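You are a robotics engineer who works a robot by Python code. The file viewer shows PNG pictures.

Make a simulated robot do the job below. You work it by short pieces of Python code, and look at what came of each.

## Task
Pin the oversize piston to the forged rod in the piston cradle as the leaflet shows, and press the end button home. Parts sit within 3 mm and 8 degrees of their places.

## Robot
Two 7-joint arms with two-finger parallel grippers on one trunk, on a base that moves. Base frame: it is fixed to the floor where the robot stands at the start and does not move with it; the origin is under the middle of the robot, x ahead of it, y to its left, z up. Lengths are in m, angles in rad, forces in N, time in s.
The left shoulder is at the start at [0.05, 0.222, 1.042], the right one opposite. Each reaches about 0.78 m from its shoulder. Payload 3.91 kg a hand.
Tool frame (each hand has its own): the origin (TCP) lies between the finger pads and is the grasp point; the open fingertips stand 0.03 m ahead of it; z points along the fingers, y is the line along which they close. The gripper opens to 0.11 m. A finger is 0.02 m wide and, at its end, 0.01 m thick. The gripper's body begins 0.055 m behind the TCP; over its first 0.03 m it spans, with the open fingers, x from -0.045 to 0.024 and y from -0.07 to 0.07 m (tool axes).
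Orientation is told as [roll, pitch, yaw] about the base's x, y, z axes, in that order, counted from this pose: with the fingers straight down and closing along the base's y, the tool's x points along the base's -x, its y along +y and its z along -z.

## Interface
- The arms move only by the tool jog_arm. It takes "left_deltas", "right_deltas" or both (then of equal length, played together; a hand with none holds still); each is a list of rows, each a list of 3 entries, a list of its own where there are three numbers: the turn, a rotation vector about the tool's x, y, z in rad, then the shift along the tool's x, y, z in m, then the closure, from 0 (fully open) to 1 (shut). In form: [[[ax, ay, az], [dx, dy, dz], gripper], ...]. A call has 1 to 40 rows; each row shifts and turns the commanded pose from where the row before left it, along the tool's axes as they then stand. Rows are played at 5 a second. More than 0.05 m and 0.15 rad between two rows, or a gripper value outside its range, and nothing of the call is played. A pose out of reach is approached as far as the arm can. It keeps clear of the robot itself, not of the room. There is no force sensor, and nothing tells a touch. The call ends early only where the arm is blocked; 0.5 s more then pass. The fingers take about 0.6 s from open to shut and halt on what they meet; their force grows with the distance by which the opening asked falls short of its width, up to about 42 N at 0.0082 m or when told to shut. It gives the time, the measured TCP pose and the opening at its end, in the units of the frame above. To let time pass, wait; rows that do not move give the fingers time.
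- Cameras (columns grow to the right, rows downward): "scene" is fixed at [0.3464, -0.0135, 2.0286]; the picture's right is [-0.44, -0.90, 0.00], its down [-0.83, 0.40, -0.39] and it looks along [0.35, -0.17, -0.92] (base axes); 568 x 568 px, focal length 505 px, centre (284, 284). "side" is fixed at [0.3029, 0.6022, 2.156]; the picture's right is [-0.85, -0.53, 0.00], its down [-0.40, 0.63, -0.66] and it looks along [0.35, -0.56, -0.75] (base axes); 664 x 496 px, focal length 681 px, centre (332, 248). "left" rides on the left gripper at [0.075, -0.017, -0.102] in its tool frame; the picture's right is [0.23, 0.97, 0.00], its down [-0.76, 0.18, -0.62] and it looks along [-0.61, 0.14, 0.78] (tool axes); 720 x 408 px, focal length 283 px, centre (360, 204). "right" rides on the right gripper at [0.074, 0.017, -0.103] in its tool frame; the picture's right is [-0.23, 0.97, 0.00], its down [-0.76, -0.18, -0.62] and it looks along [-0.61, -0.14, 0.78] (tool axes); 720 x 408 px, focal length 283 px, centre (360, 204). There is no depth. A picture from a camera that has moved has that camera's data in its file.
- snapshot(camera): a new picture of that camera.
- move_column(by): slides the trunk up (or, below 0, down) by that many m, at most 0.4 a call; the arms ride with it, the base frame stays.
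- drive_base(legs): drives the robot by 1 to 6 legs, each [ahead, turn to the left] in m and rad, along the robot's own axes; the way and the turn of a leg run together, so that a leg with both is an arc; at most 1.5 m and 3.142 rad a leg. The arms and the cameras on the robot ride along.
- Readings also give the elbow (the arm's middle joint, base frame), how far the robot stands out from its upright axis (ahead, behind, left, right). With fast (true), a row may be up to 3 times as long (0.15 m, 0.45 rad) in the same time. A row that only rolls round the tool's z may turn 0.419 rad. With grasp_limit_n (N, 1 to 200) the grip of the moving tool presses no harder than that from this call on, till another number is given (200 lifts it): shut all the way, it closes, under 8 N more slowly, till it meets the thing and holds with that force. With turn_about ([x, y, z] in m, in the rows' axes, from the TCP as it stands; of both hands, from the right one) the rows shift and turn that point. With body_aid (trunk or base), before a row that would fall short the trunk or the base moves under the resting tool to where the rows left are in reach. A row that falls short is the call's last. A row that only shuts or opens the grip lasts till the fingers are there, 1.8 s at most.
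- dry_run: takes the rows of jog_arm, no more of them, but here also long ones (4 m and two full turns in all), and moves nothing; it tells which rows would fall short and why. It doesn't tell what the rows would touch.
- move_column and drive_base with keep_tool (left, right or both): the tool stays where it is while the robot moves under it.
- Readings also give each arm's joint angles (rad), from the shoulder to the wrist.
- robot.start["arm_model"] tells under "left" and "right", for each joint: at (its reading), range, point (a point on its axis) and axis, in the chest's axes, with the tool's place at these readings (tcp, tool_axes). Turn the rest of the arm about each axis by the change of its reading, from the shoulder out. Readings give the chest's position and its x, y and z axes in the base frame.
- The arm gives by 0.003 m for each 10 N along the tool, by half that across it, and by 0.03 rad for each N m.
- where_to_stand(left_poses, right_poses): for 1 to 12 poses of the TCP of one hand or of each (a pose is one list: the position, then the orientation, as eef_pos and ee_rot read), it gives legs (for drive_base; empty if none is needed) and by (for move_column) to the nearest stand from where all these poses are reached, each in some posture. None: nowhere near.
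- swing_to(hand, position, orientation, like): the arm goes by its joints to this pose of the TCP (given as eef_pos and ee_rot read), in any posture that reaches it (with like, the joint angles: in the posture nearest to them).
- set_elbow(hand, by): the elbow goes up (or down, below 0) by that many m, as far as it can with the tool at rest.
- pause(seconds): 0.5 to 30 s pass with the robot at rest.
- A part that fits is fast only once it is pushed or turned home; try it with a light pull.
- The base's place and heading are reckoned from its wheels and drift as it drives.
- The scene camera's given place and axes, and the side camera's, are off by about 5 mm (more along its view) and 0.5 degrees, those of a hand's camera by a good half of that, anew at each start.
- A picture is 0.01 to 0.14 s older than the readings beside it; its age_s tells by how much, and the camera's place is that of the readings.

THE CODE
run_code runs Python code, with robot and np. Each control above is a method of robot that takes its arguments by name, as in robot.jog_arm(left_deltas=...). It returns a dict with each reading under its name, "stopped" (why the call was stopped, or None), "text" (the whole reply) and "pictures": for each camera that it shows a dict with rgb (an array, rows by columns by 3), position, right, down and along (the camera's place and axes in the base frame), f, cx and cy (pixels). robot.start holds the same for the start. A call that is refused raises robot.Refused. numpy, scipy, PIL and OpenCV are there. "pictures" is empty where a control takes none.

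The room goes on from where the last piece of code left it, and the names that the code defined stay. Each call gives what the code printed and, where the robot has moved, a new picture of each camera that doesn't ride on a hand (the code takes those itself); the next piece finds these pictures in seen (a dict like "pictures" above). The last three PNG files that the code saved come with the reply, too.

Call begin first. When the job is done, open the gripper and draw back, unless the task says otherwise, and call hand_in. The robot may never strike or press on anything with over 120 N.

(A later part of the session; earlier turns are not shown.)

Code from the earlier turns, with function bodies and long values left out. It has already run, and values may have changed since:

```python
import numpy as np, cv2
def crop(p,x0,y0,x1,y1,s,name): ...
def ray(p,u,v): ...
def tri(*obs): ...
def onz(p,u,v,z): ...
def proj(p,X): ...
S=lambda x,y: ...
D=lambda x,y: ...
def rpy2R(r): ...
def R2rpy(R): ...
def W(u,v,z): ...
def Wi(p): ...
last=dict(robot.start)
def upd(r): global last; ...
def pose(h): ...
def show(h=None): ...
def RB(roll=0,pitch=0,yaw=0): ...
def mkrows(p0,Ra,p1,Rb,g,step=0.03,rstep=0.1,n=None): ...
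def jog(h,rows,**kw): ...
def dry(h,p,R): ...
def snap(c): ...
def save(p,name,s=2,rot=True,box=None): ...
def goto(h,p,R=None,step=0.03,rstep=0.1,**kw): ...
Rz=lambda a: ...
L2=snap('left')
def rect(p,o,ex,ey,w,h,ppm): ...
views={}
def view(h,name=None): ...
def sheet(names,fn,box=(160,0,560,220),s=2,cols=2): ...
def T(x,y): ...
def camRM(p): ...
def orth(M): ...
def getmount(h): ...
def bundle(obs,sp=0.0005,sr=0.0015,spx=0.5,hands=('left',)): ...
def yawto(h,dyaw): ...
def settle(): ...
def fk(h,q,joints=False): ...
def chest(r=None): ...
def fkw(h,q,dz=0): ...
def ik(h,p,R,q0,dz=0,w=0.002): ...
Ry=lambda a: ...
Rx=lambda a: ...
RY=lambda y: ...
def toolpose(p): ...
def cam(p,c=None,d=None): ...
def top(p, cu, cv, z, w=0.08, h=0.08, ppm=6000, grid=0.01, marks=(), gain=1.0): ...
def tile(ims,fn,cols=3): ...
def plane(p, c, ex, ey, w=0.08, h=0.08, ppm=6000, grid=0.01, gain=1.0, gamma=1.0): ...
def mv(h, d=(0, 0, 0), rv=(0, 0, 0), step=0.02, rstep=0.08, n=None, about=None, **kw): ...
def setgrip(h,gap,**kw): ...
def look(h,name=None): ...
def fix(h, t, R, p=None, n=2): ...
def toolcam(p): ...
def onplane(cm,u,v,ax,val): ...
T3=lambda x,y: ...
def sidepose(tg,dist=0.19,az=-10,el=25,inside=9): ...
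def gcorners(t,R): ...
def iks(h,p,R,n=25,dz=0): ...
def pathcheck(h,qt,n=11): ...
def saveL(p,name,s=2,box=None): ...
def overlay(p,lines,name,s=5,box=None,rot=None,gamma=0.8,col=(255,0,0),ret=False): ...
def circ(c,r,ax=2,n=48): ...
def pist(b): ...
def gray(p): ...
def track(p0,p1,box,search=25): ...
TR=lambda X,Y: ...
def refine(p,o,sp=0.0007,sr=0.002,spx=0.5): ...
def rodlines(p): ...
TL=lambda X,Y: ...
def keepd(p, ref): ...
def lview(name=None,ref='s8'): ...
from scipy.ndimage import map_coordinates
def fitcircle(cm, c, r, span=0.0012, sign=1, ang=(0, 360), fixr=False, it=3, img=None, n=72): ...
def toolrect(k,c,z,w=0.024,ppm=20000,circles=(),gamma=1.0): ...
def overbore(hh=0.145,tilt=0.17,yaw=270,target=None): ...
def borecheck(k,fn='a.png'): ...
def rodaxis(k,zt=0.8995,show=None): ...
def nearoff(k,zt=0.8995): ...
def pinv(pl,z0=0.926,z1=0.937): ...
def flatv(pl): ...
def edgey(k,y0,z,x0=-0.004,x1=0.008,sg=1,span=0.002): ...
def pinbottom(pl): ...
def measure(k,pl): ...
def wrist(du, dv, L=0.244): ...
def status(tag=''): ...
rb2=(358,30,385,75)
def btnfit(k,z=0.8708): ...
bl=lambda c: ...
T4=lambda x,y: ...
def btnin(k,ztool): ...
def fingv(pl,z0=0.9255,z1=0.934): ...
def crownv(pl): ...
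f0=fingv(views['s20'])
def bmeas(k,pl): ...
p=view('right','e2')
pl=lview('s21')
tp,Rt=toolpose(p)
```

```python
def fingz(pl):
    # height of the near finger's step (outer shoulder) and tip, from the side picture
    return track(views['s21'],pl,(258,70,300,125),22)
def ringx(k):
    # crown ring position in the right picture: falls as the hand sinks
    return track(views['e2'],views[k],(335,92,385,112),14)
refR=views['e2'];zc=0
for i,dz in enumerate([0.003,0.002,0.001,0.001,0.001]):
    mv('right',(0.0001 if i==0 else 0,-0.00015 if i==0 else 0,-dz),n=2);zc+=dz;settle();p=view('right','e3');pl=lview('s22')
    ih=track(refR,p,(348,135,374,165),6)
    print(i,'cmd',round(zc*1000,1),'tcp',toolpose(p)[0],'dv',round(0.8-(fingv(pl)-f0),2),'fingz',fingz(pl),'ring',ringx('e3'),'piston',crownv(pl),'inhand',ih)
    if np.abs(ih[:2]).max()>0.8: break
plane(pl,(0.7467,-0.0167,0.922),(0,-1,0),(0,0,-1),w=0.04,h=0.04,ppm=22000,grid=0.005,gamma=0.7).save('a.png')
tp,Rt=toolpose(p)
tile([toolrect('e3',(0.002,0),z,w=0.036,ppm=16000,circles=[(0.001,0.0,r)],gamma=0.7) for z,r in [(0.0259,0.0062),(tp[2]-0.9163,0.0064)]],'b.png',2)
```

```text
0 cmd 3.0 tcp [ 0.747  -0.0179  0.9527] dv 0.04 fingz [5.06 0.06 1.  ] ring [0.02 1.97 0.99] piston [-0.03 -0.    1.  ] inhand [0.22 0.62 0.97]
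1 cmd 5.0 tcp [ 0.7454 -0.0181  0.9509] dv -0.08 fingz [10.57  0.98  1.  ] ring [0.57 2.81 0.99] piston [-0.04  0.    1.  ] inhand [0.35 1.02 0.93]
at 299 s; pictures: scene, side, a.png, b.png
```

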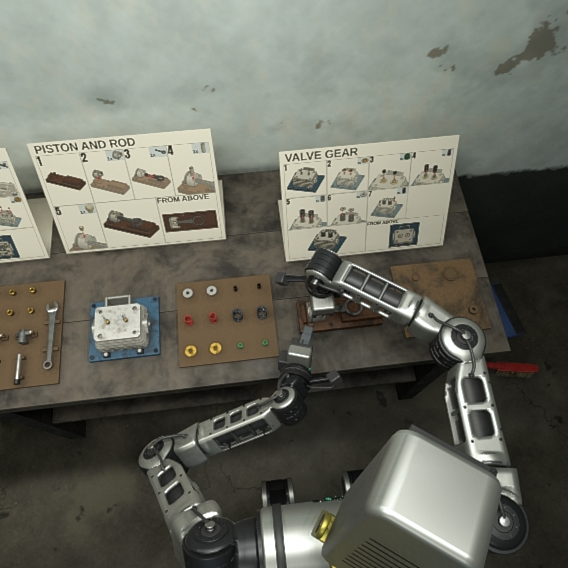

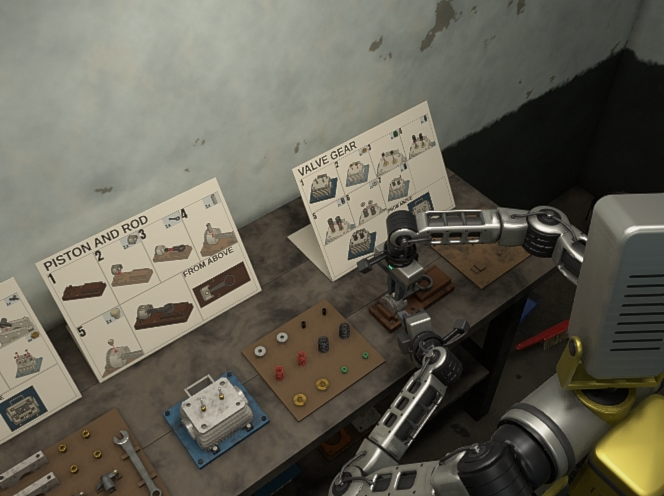

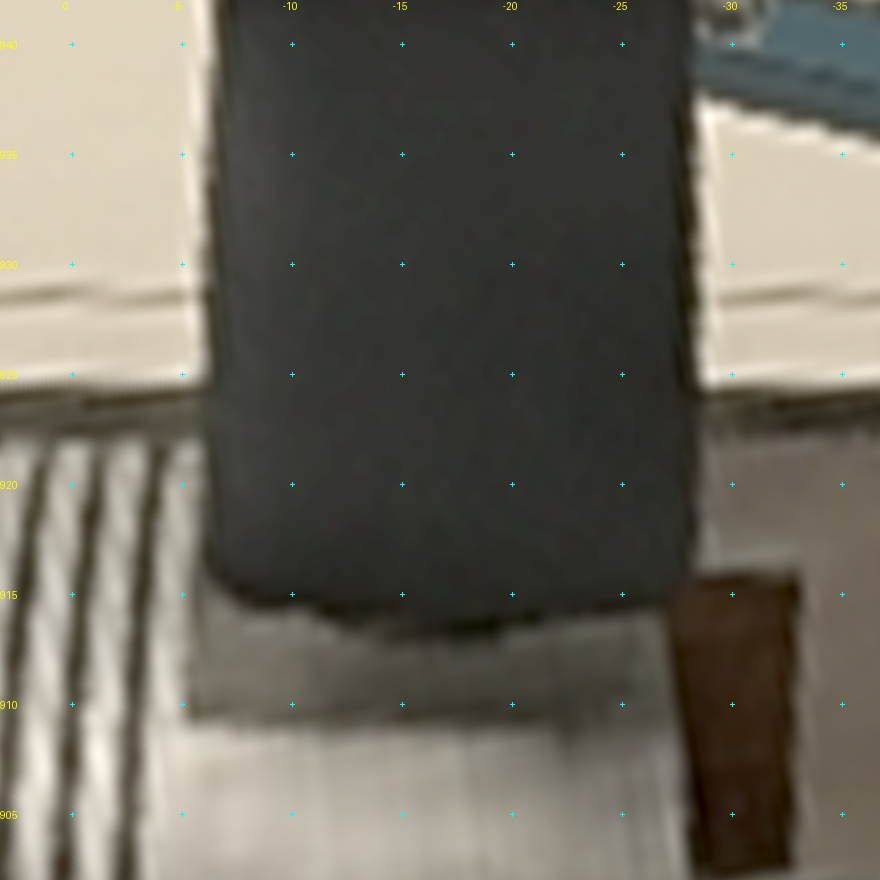

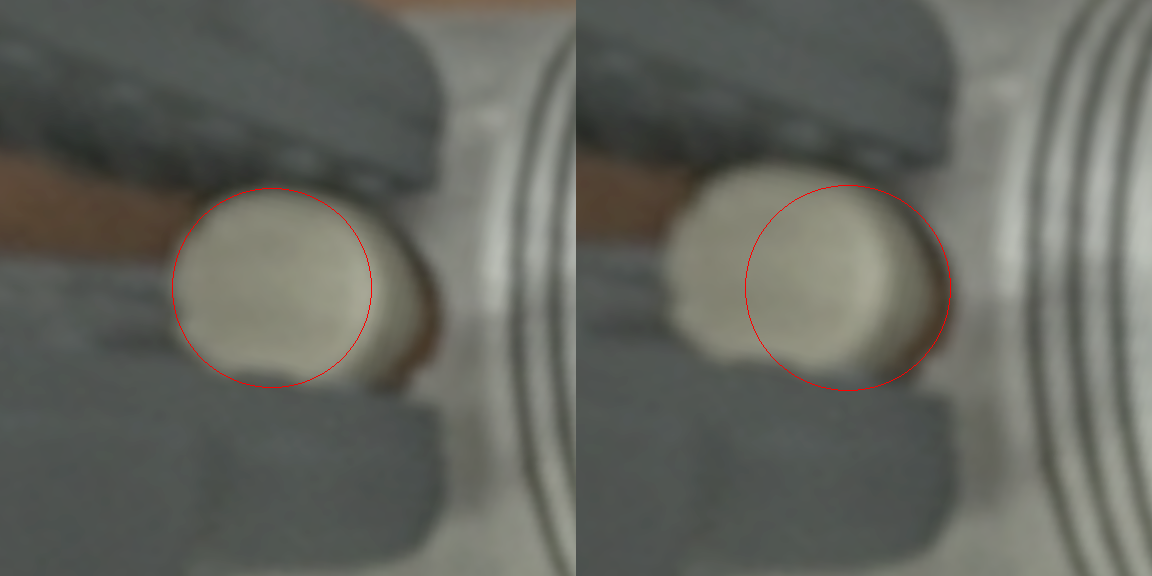

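```python
refR=views['e3'];views['e3a']=refR
for i,dz in enumerate([0.001,0.001,0.001,0.001]):
    mv('right',(0,0,-dz),n=2);zc+=dz;settle();p=view('right','e4');pl=lview('s23')
    ih=track(refR,p,(348,146,376,166),6)
    print(i,'cmd',round(zc*1000,1),'tcp',toolpose(p)[0],'dv',round(0.8-(fingv(pl)-f0),2),'fingz',fingz(pl),'ring',ringx('e4'),'piston',crownv(pl),'inhand',ih)
    if np.abs(ih[:2]).max()>1.0: break
plane(pl,(0.7467,-0.0167,0.922),(0,-1,0),(0,0,-1),w=0.04,h=0.04,ppm=22000,grid=0.005,gamma=0.7).save('a.png')
tp,Rt=toolpose(p)
tile([toolrect('e4',(0.002,0),z,w=0.036,ppm=16000,circles=[(0.001,0.0,r)],gamma=0.7) for z,r in [(0.0259,0.0062),(tp[2]-0.9163,0.0064)]],'b.png',2)
```

```text
0 cmd 6.0 tcp [ 0.7452 -0.0178  0.9503] dv -0.15 fingz [10.3   0.98  1.  ] ring [0.36 4.08 0.99] piston [-0.05  0.01  1.  ] inhand [0.03 0.05 1.  ]
1 cmd 7.0 tcp [ 0.7457 -0.0178  0.9493] dv -0.13 fingz [10.91  1.05  1.  ] ring [2.05 4.04 0.98] piston [-0.04  0.01  1.  ] inhand [0.02 0.08 1.  ]
2 cmd 8.0 tcp [ 0.7455 -0.0175  0.948 ] dv -0.13 fingz [11.17  1.1   1.  ] ring [1.73 4.89 0.99] piston [0.01 0.   1.  ] inhand [0.01 0.08 1.  ]
3 cmd 9.0 tcp [ 0.7457 -0.0185  0.9467] dv -0.14 fingz [11.07  1.16  0.99] ring [1.6  5.82 0.99] piston [0.01 0.   1.  ] inhand [0.02 0.18 1.  ]
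at 303 s; pictures: scene, side, a.png, b.png
```

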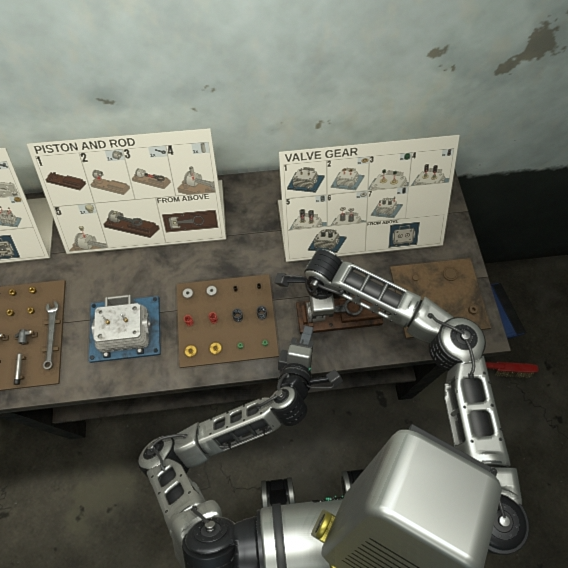

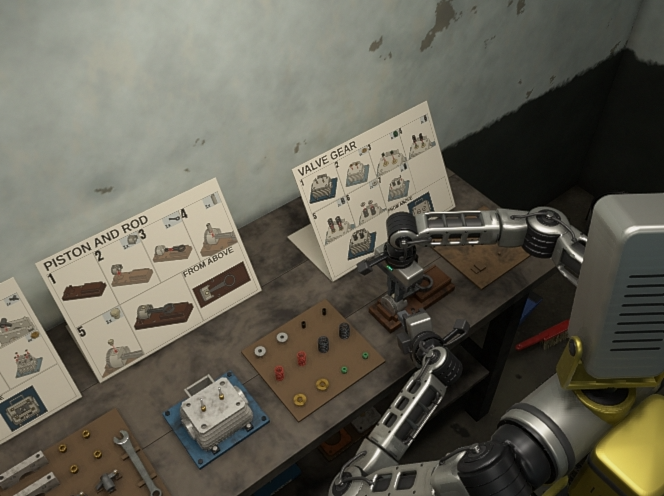

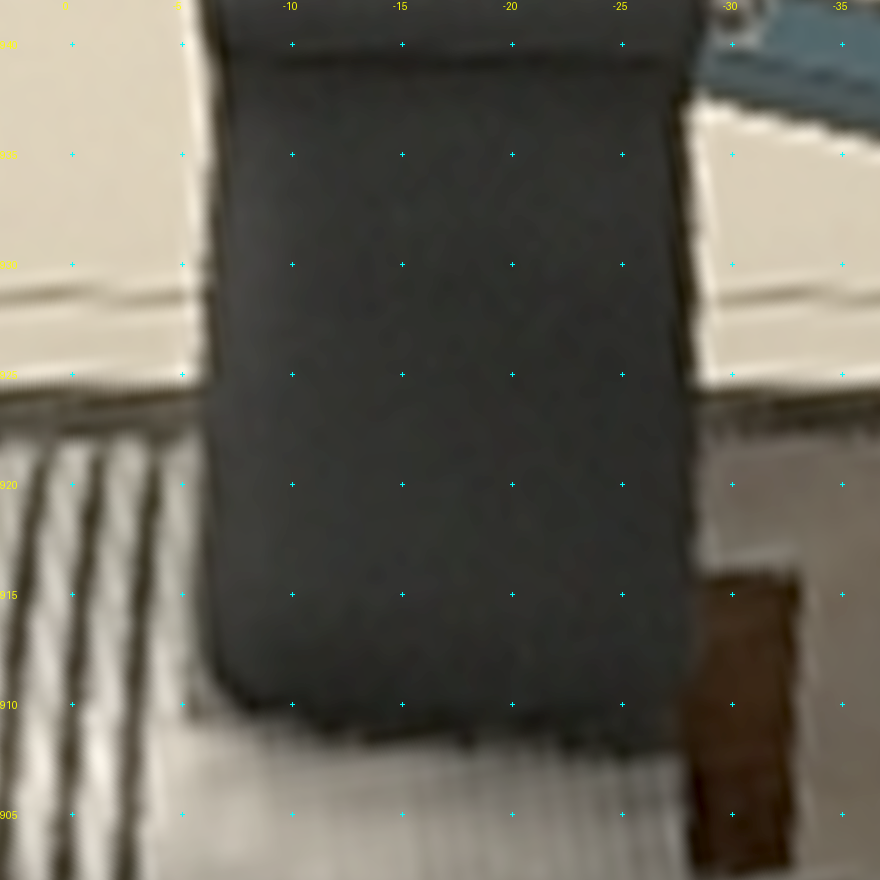

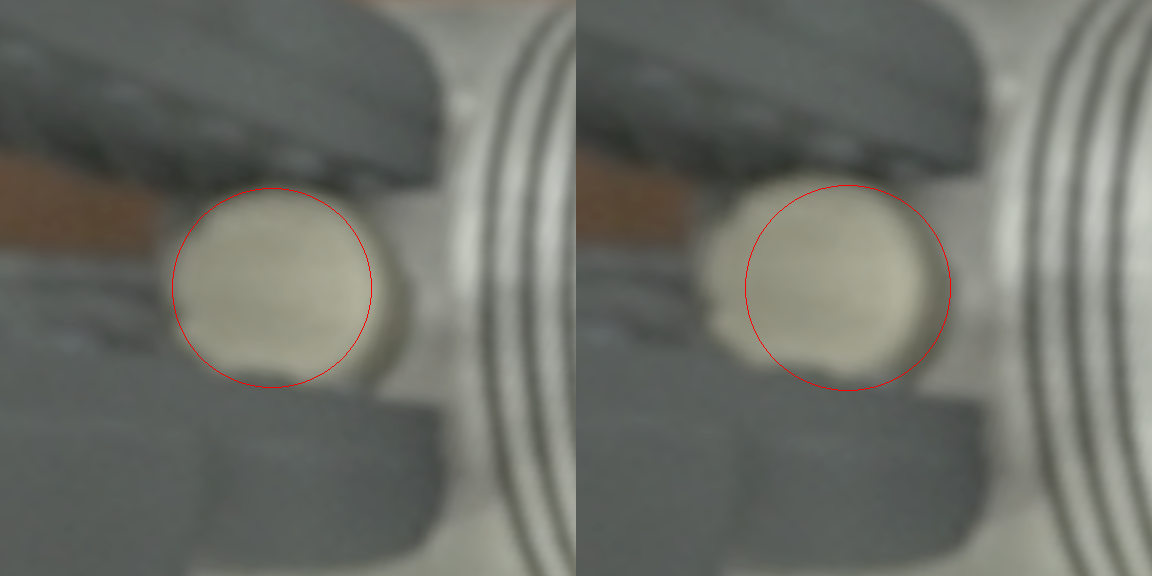

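```python
setgrip('right',0.020);settle();p=view('right','e5')
mv('right',(0,-0.001,0.022),step=0.005);p=look('right','e6');pl=lview('s24')
plane(pl,(0.7467,-0.0167,0.917),(0,-1,0),(0,0,-1),w=0.04,h=0.03,ppm=26000,grid=0.005,gamma=0.8).save('a.png')
tp,Rt=toolpose(p)
tile([toolrect('e5',(0.002,0),0.0304,w=0.036,ppm=16000,gamma=0.7),toolrect('e6',(0.002,0),tp[2]-0.9163,w=0.036,ppm=16000,gamma=0.7)],'b.png',2)
```

```text
e6 right tcp [ 0.7456 -0.019   0.969 ] rpy [-0.004   0.0025 -1.5671] gap 0.0198
at 306 s; pictures: scene, side, a.png, b.png
```

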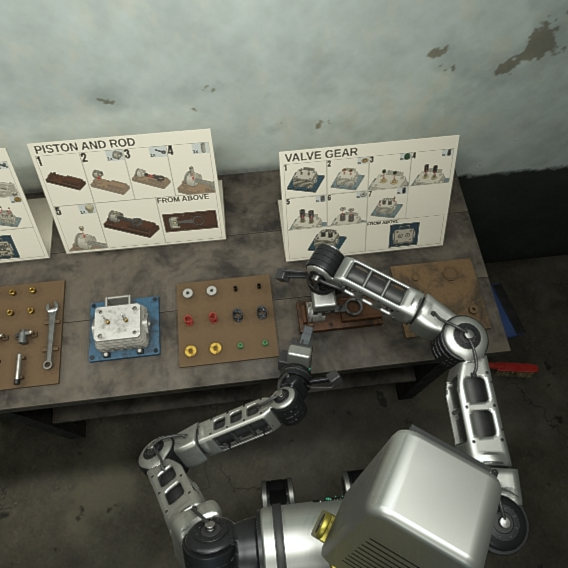

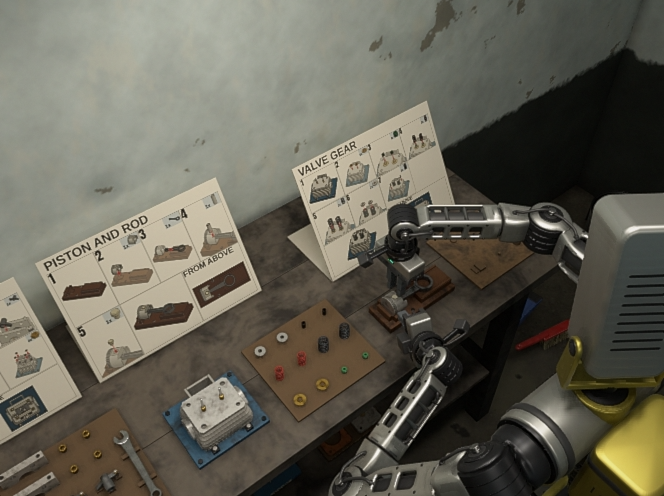

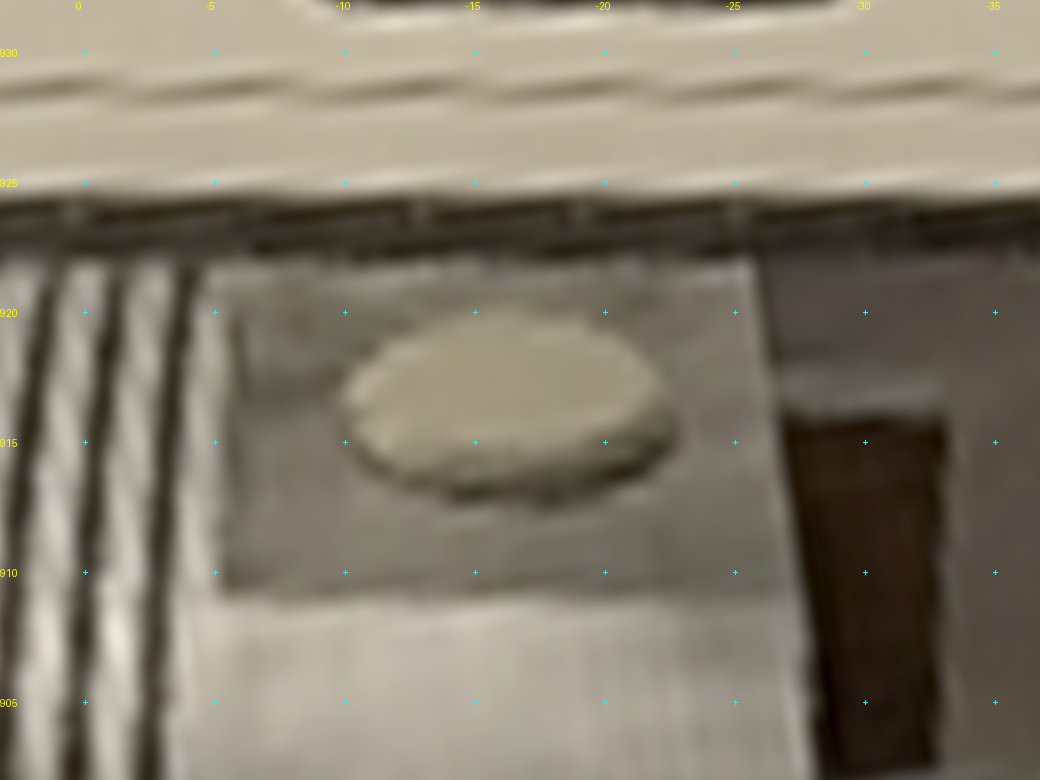

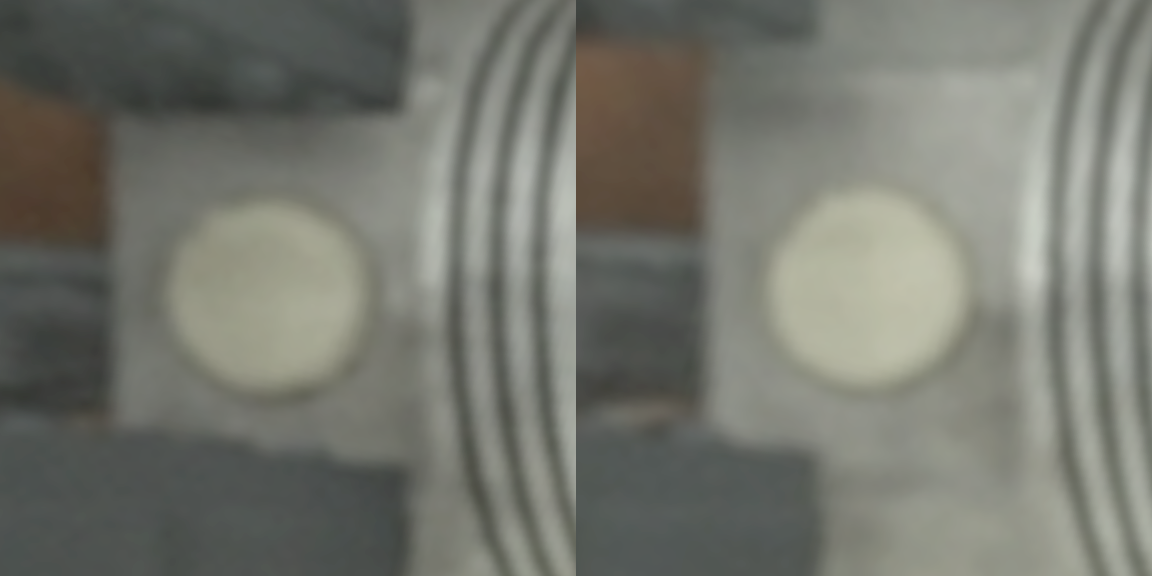

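```python
setgrip('right',0.0,grasp_limit_n=30)
mv('right',(0.0002,-0.0005,-0.017),step=0.005);p=look('right','f0');pl=lview('s25')
def stepz(pl):
    # height of the near finger's shoulder line in the side picture
    cm=cam(pl);g=gray(cm);zs=np.arange(0.932,0.958,0.00005);vs=np.linspace(-0.025,-0.013,25)
    X=np.stack([np.full((len(vs),len(zs)),0.7467),vs[:,None]+0*zs,zs+0*vs[:,None]],-1);uv=proj(cm,X)-0.5
    I=map_coordinates(g,[uv[...,1],uv[...,0]],order=3).mean(0)
    from scipy.ndimage import gaussian_filter1d as gf
    Dg=gf(I,30)-gf(I,4);Dg=np.clip(Dg-0.5*Dg.max(),0,None);return round((Dg*zs).sum()/Dg.sum()*1000,2)
print(stepz(pl));zc=0
for dz in [0.002,0.001,0.001,0.001,0.001,0.001,0.001,0.001,0.001]:
    mv('right',(0,0,-dz),n=2);zc+=dz;settle();p=view('right','f1');pl=lview('s26')
    print('cmd',round(zc*1000,1),'tcp',toolpose(p)[0],R2rpy(toolpose(p)[1]),'stepz',stepz(pl),'piston',crownv(pl),last['right_finger_gap'])
plane(pl,(0.7467,-0.0167,0.93),(0,-1,0),(0,0,-1),w=0.05,h=0.06,ppm=16000,grid=0.005,gamma=0.7).save('a.png')
save(p,'b.png',6,box=(295,90,435,200))
```

```text
f0 right tcp [ 0.7464 -0.019   0.9526] rpy [-0.0044  0.0024 -1.5669] gap 0.0002
947.6
cmd 2.0 tcp [ 0.7459 -0.0201  0.9497] [-0.004  0.002 -1.567] stepz 945.58 piston [-0.05  0.    1.  ] 0.0002
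cmd 3.0 tcp [ 0.7471 -0.0196  0.9495] [-0.0042  0.003  -1.5674] stepz 944.41 piston [-0.05  0.    1.  ] 0.0002
cmd 4.0 tcp [ 0.7466 -0.0197  0.9487] [-0.0047  0.0021 -1.5681] stepz 943.27 piston [-0.05  0.    1.  ] 0.0002
cmd 5.0 tcp [ 0.7461 -0.0183  0.9473] [-0.0036  0.0021 -1.5672] stepz 942.37 piston [-0.06  0.    1.  ] 0.0002
cmd 6.0 tcp [ 0.7461 -0.0182  0.9473] [-0.0023  0.0022 -1.5672] stepz 942.27 piston [-0.03 -0.    1.  ] 0.0002
cmd 7.0 tcp [ 0.7461 -0.0182  0.9473] [-0.0019  0.0023 -1.5672] stepz 942.21 piston [-0.01 -0.01  1.  ] 0.0002
cmd 8.0 tcp [ 0.7461 -0.0181  0.9473] [-0.0016  0.0025 -1.5673] stepz 942.11 piston [-0.03 -0.    1.  ] 0.0002
cmd 9.0 tcp [ 0.7461 -0.0185  0.9478] [-0.0019  0.0024 -1.5677] stepz 942.05 piston [-0.03 -0.    1.  ] 0.0002
cmd 10.0 tcp [ 0.7462 -0.0185  0.9478] [-0.0017  0.0025 -1.5677] stepz 941.99 piston [-0.09  0.01  0.99] 0.0002
at 317 s; pictures: scene, side, a.png, b.png
```

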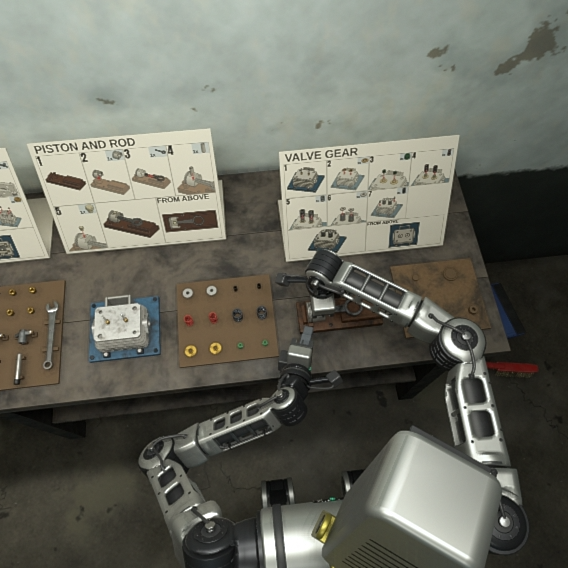

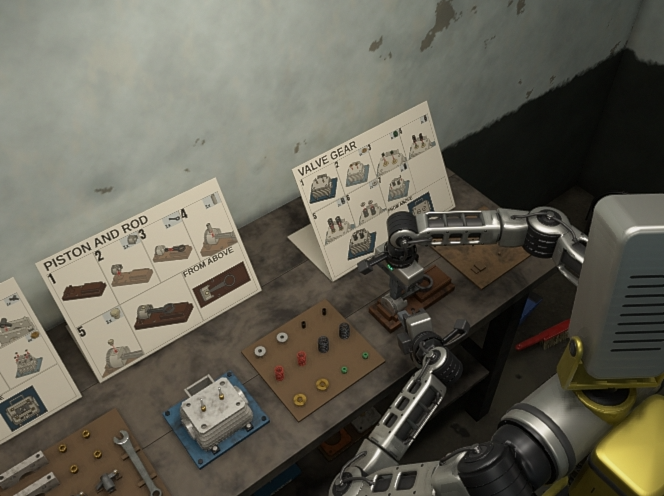

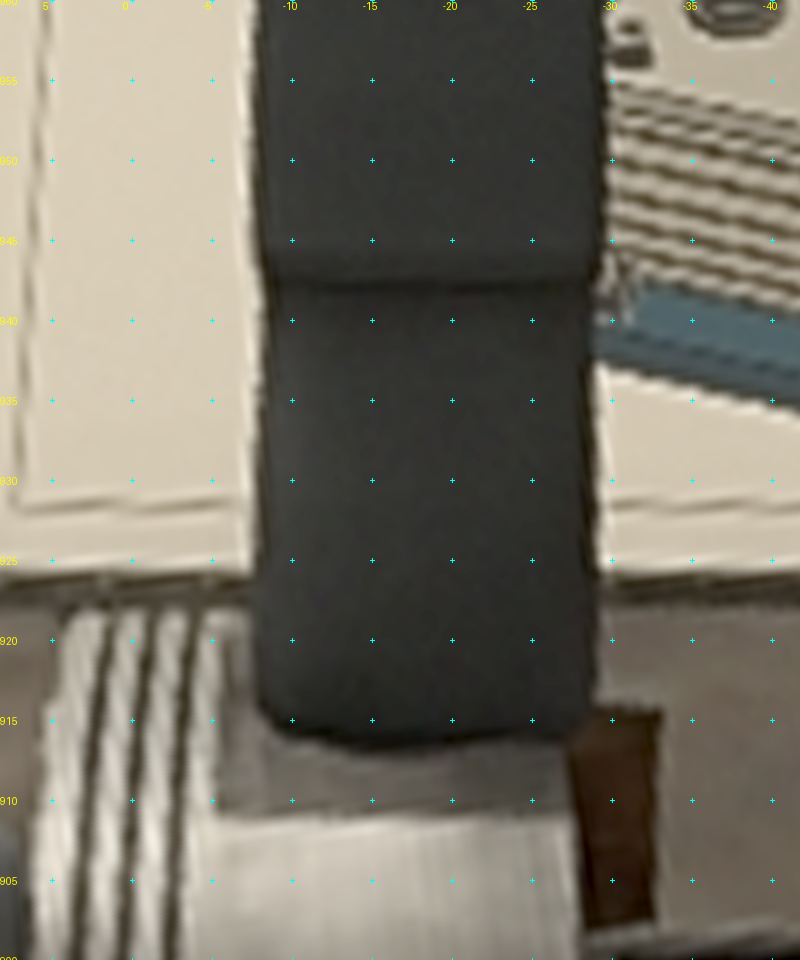

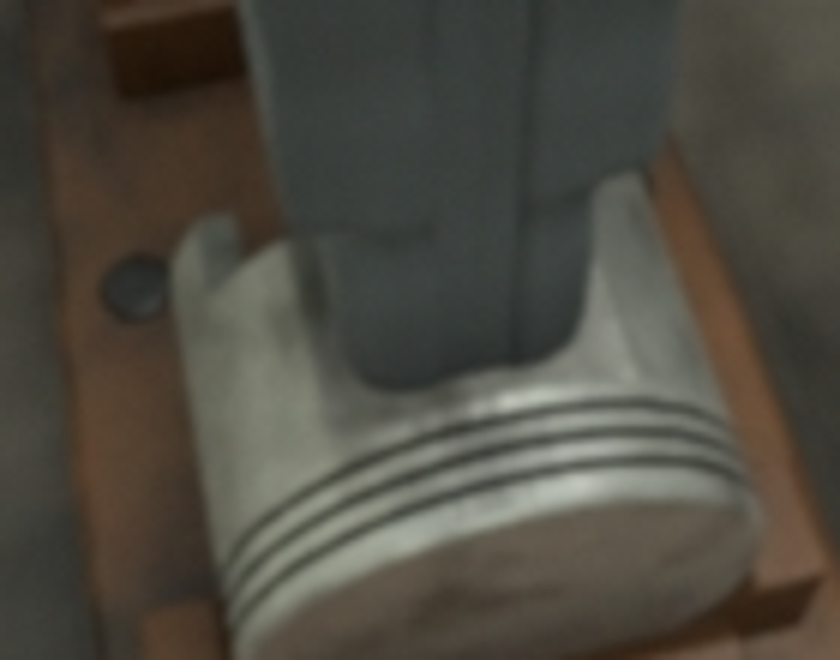

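```python
for dz in [0.001]*7:
    r=mv('right',(0,0,-dz),n=2);zc+=dz;settle();p=view('right','f2');pl=lview('s27')
    print('cmd',round(zc*1000,1),'tcp',toolpose(p)[0],R2rpy(toolpose(p)[1]),'stepz',stepz(pl),'piston',crownv(pl),last['right_finger_gap'])
    if r.get('stopped') or np.abs(crownv(pl)[:2]).max()>1.2: break
plane(pl,(0.7467,-0.0167,0.93),(0,-1,0),(0,0,-1),w=0.05,h=0.06,ppm=16000,grid=0.005,gamma=0.7).save('a.png')
```

```text
cmd 11.0 tcp [ 0.7461 -0.0185  0.9478] [-0.0015  0.0026 -1.5677] stepz 941.93 piston [-0.17  0.03  0.99] 0.0002
cmd 12.0 tcp [ 0.7461 -0.0185  0.9478] [-0.0002  0.0027 -1.5678] stepz 941.86 piston [-0.21  0.03  0.99] 0.0002
cmd 13.0 tcp [ 0.7461 -0.0185  0.9478] [ 0.0001  0.0028 -1.5678] stepz 941.72 piston [-0.36  0.06  0.99] 0.0002
cmd 14.0 tcp [ 0.7455 -0.0188  0.9471] [ 0.0011  0.0051 -1.5676] stepz 941.59 piston [ 0.49 -0.07  0.99] 0.0002
cmd 15.0 tcp [ 0.7455 -0.0189  0.9471] [ 0.0009  0.006  -1.5686] stepz 941.53 piston [ 0.43 -0.07  0.99] 0.0002
cmd 16.0 tcp [ 0.7455 -0.0189  0.9471] [ 0.0011  0.0062 -1.5687] stepz 941.42 piston [ 0.41 -0.06  0.99] 0.0002
cmd 17.0 tcp [ 0.7455 -0.0188  0.9471] [ 0.0005  0.0047 -1.5695] stepz 941.38 piston [-0.57  0.    0.98] 0.0002
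at 324 s; pictures: scene, side, a.png
```

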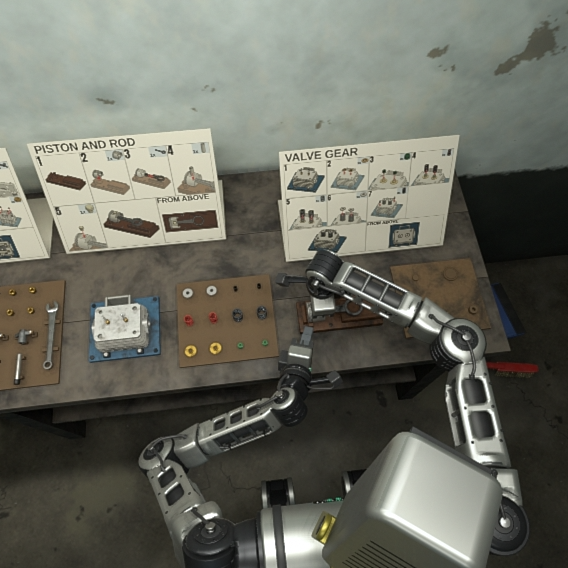

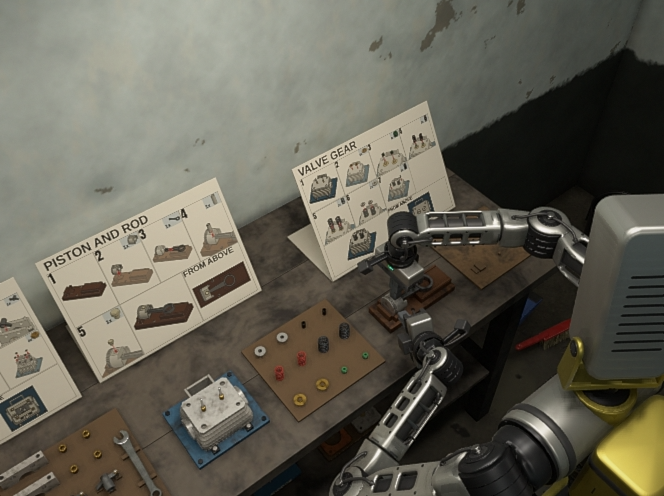

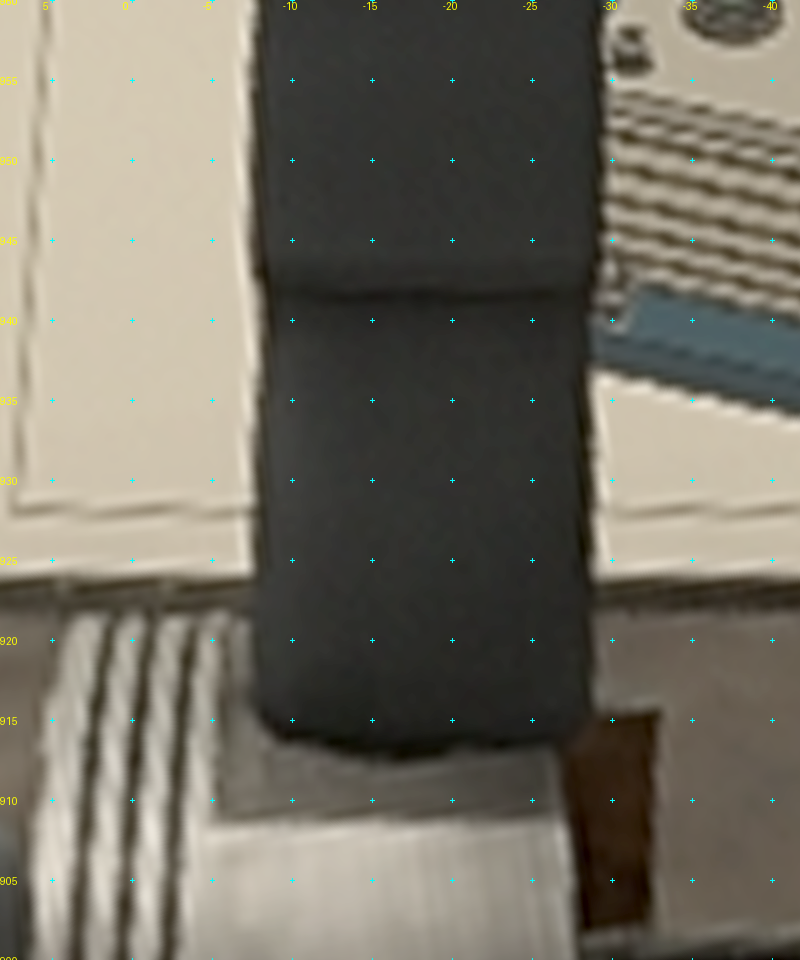

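```python
mv('right',(0,0,0.012),step=0.003);mv('right',(0,0,0.025),step=0.008)
p=look('right','f3');pl=lview('s28')
tile([plane(k,(0.7467,-0.0167,0.917),(0,-1,0),(0,0,-1),w=0.03,h=0.022,ppm=26000,grid=0.005,gamma=0.8) for k in ['s24','s28']],'a.png',2)
print('button',track(views['s24'],pl,(331,86,349,110),5),'piston',track(views['s24'],pl,(352,80,400,135),5))
save(p,'b.png',4,box=(260,20,460,210))
```

```text
f3 right tcp [ 0.7454 -0.0191  0.9716] rpy [-0.0057  0.0013 -1.5682] gap 0.0002
button [-0.15  0.23  0.92] piston [-0.22  0.03  0.99]
at 327 s; pictures: scene, side, a.png, b.png
```

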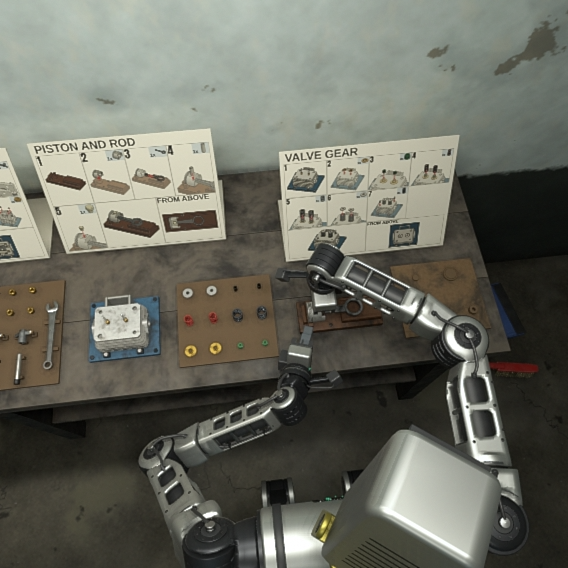

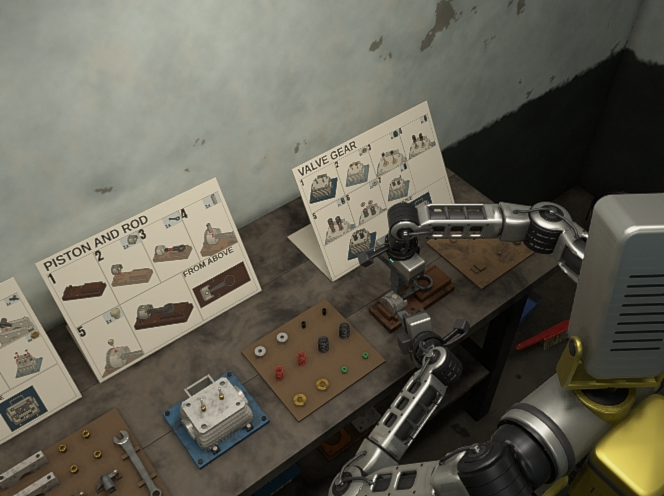

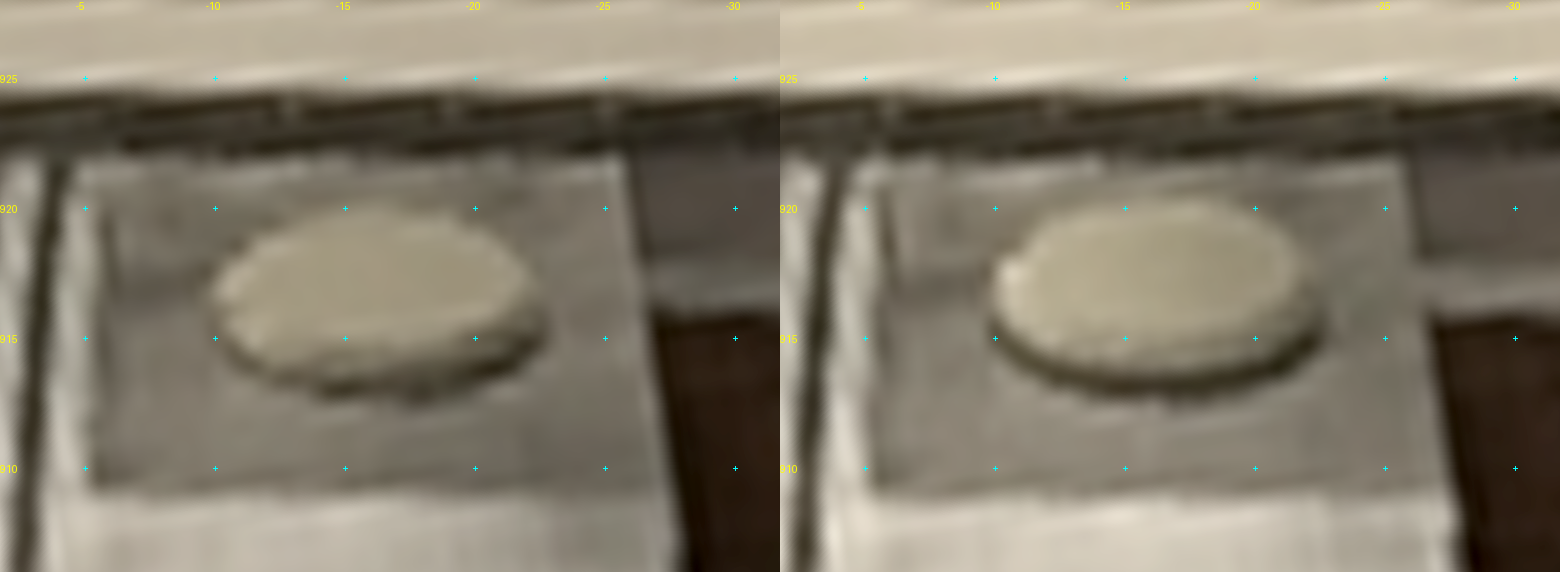

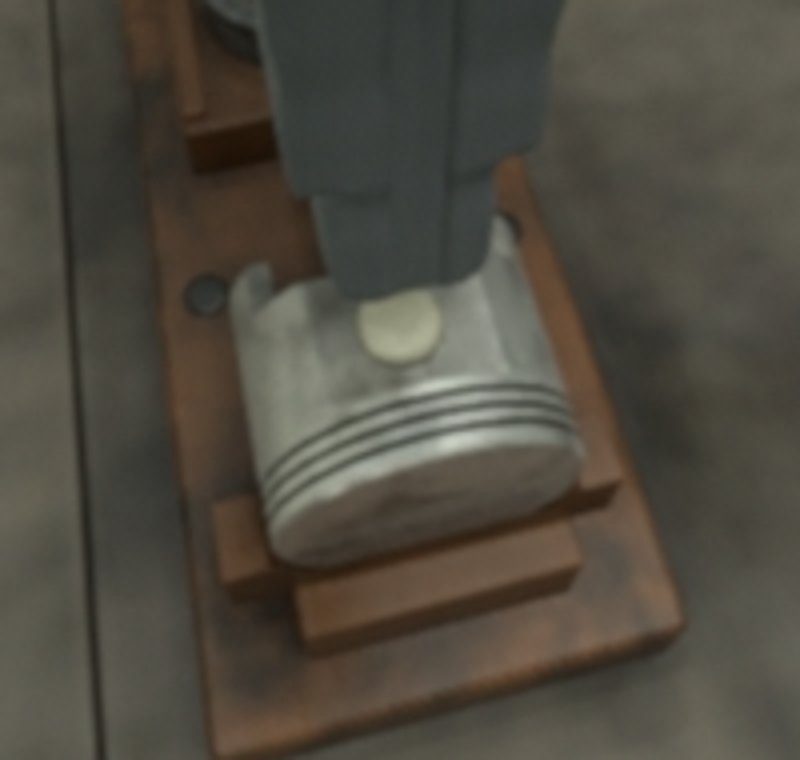

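```python
setgrip('right',0.018)
mv('right',(0.0004,0.0003,-0.0205),step=0.005);p=look('right','t0');pl=lview('s29')
tp,Rt=toolpose(p);print(fitcircle(toolcam('t0'),[0.002,0,tp[2]-0.918],0.006,span=0.002,sign=-1,it=4),stepz(pl))
zc=0;prev=stepz(pl);hist=[]
for i in range(8):
    mv('right',(0,0,-0.0008),n=1);zc+=0.0008;settle();p=view('right','t1');pl=lview('s30');s=stepz(pl);hist.append(prev-s);prev=s
    print('cmd',round(zc*1000,1),'tcp',toolpose(p)[0],'stepz',s,'piston',crownv(pl))
    if len(hist)>=2 and hist[-1]+hist[-2]<0.45: break
tp,Rt=toolpose(p);print(fitcircle(toolcam('t1'),[0.002,0,tp[2]-0.918],0.006,span=0.002,sign=-1,it=4))
tile([toolrect('t1',(0.002,0),0.028,w=0.036,ppm=16000,gamma=0.7)],'b.png',1)
plane(pl,(0.7467,-0.0167,0.93),(0,-1,0),(0,0,-1),w=0.05,h=0.06,ppm=16000,grid=0.005,gamma=0.7).save('a.png')
crop(L2['rgb'][::-1,::-1],280,250,345,305,12,'c.png')
```

```text
t0 right tcp [ 0.7472 -0.0187  0.9519] rpy [-0.0055  0.0009 -1.568 ] gap 0.0181
(array([ 0.0021, -0.0006,  0.0339]), np.float64(0.00604), 0.096) 943.76
cmd 0.8 tcp [ 0.7469 -0.0183  0.9515] stepz 942.6 piston [-0.38  0.06  0.99]
cmd 1.6 tcp [ 0.747  -0.0193  0.9497] stepz 941.39 piston [-0.29  0.04  0.99]
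cmd 2.4 tcp [ 0.747  -0.0188  0.9483] stepz 940.21 piston [-0.25  0.05  0.99]
cmd 3.2 tcp [ 0.7471 -0.0188  0.9484] stepz 940.32 piston [-0.33  0.06  0.99]
cmd 4.0 tcp [ 0.7463 -0.0185  0.9478] stepz 939.12 piston [-0.26  0.05  0.99]
cmd 4.8 tcp [ 0.7466 -0.0187  0.9477] stepz 937.9 piston [-0.24  0.06  0.99]
cmd 5.6 tcp [ 0.7467 -0.019   0.9455] stepz 937.18 piston [-0.14  0.04  0.99]
cmd 6.4 tcp [ 0.7467 -0.019   0.9455] stepz 937.09 piston [-0.11  0.04  0.99]
(array([ 0.0023, -0.0006,  0.0275]), np.float64(0.00599), 0.124)
at 337 s; pictures: scene, side, b.png, a.png, c.png
```

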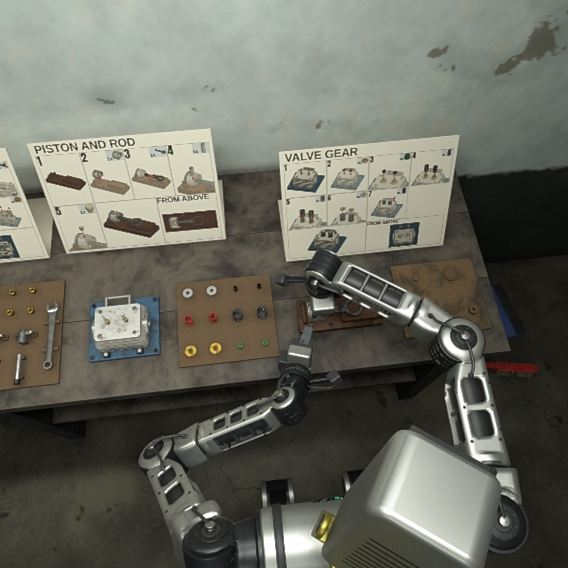

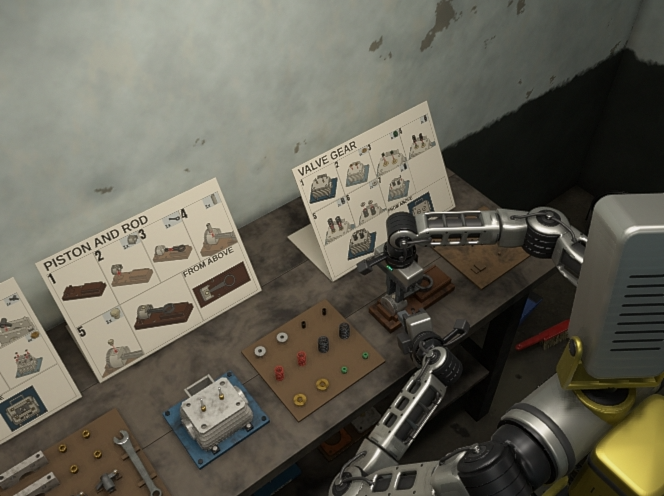

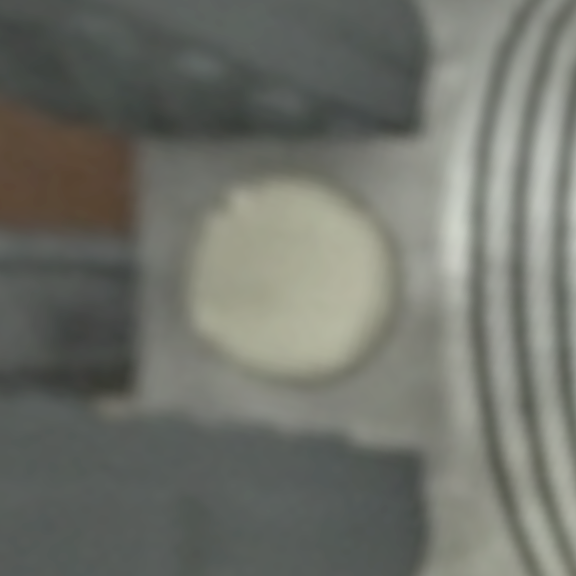

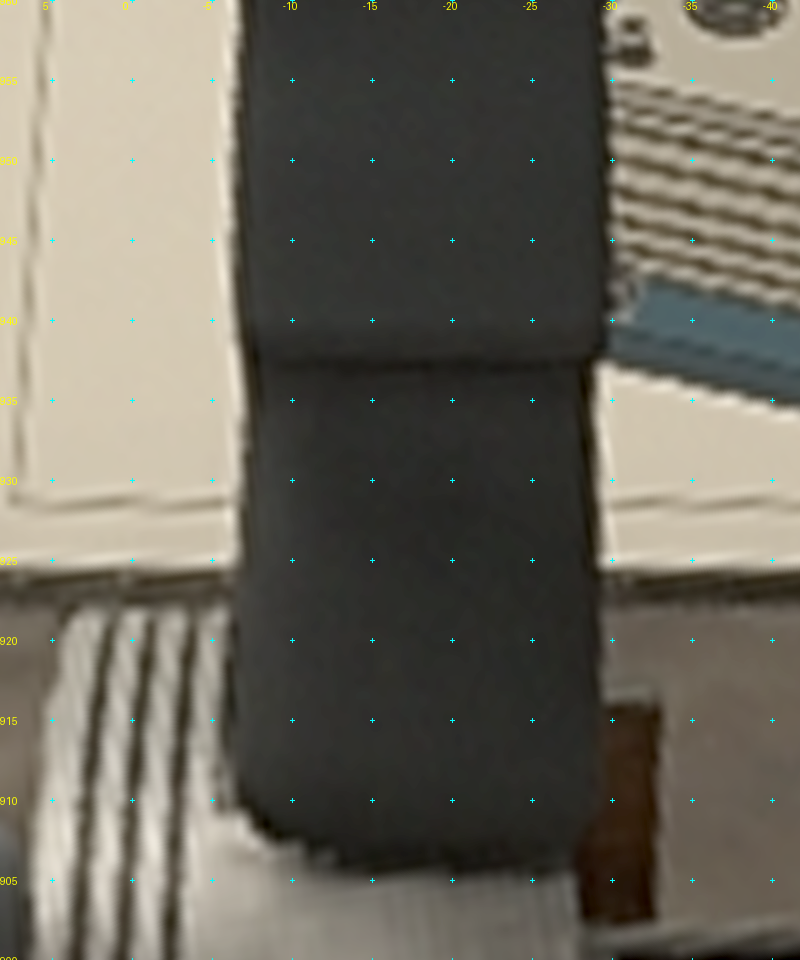

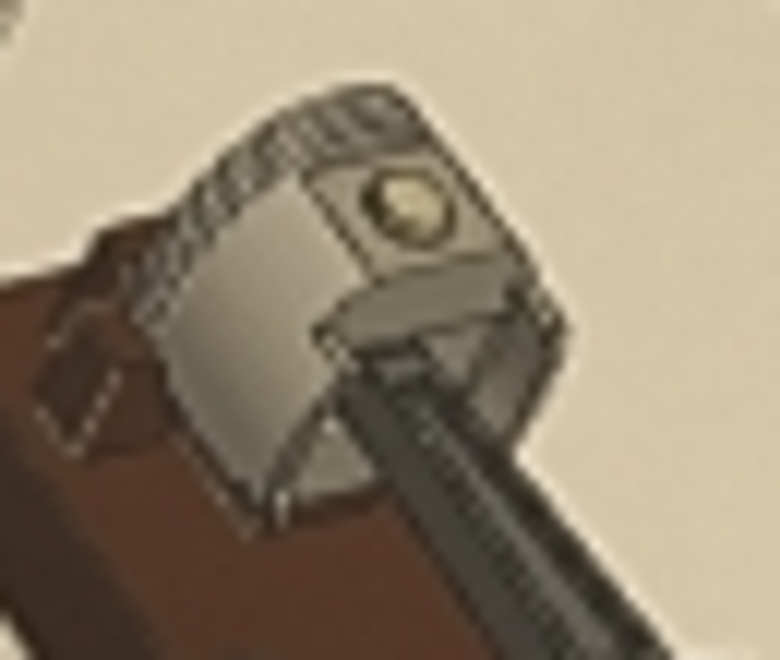

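```python
mv('right',(-0.0004,0,0.0008),n=1)
setgrip('right',0.0145);setgrip('right',0.0,grasp_limit_n=8);settle()
a0=lview('u0');r0=view('right','u1');print('gap',last['right_finger_gap'],'stepz',stepz(a0))
for i in range(3):
    mv('right',(0,0,0.001),n=2);settle();a1=lview('u2');r1=view('right','u3')
    print(i,'gap',last['right_finger_gap'],'stepz',stepz(a1),'piston',track(a0,a1,(362,82,402,135),8),'crown',track(a0,a1,(325,112,400,135),8),'rod',track(a0,a1,rb2,8),'cradle',track(a0,a1,(420,40,446,64),5),'piston in hand view',track(r0,r1,(335,98,385,118),8))
tile([plane(k,(0.7467,-0.025,0.905),(0,-1,0),(0,0,-1),w=0.075,h=0.08,ppm=10000,grid=0.005,gamma=0.7) for k in ['u0','u2']],'a.png',2)
tile([toolrect(k,(0.002,0),0.028,w=0.036,ppm=16000,gamma=0.7) for k in ['u1','u3']],'b.png',2)
```

```text
gap 0.0122 stepz 938.37
0 gap 0.004 stepz 942.06 piston [ 0.22 -0.08  0.99] crown [ 0.15 -0.08  0.98] rod [-0.01  0.09  0.98] cradle [0.   0.02 0.99] piston in hand view [-0.49 -2.22  0.99]
1 gap 0.0 stepz 943.06 piston [0.03 0.02 0.99] crown [-0.05  0.02  0.98] rod [-0.01 -0.63  0.96] cradle [-0.01  0.02  0.99] piston in hand view [-0.92 -2.03  0.99]
2 gap 0.0 stepz 943.05 piston [-0.01  0.02  0.99] crown [-0.    0.01  0.99] rod [0.   0.16 0.98] cradle [0.   0.04 0.99] piston in hand view [ 1.43 -2.82  0.99]
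at 343 s; pictures: scene, side, a.png, b.png
```

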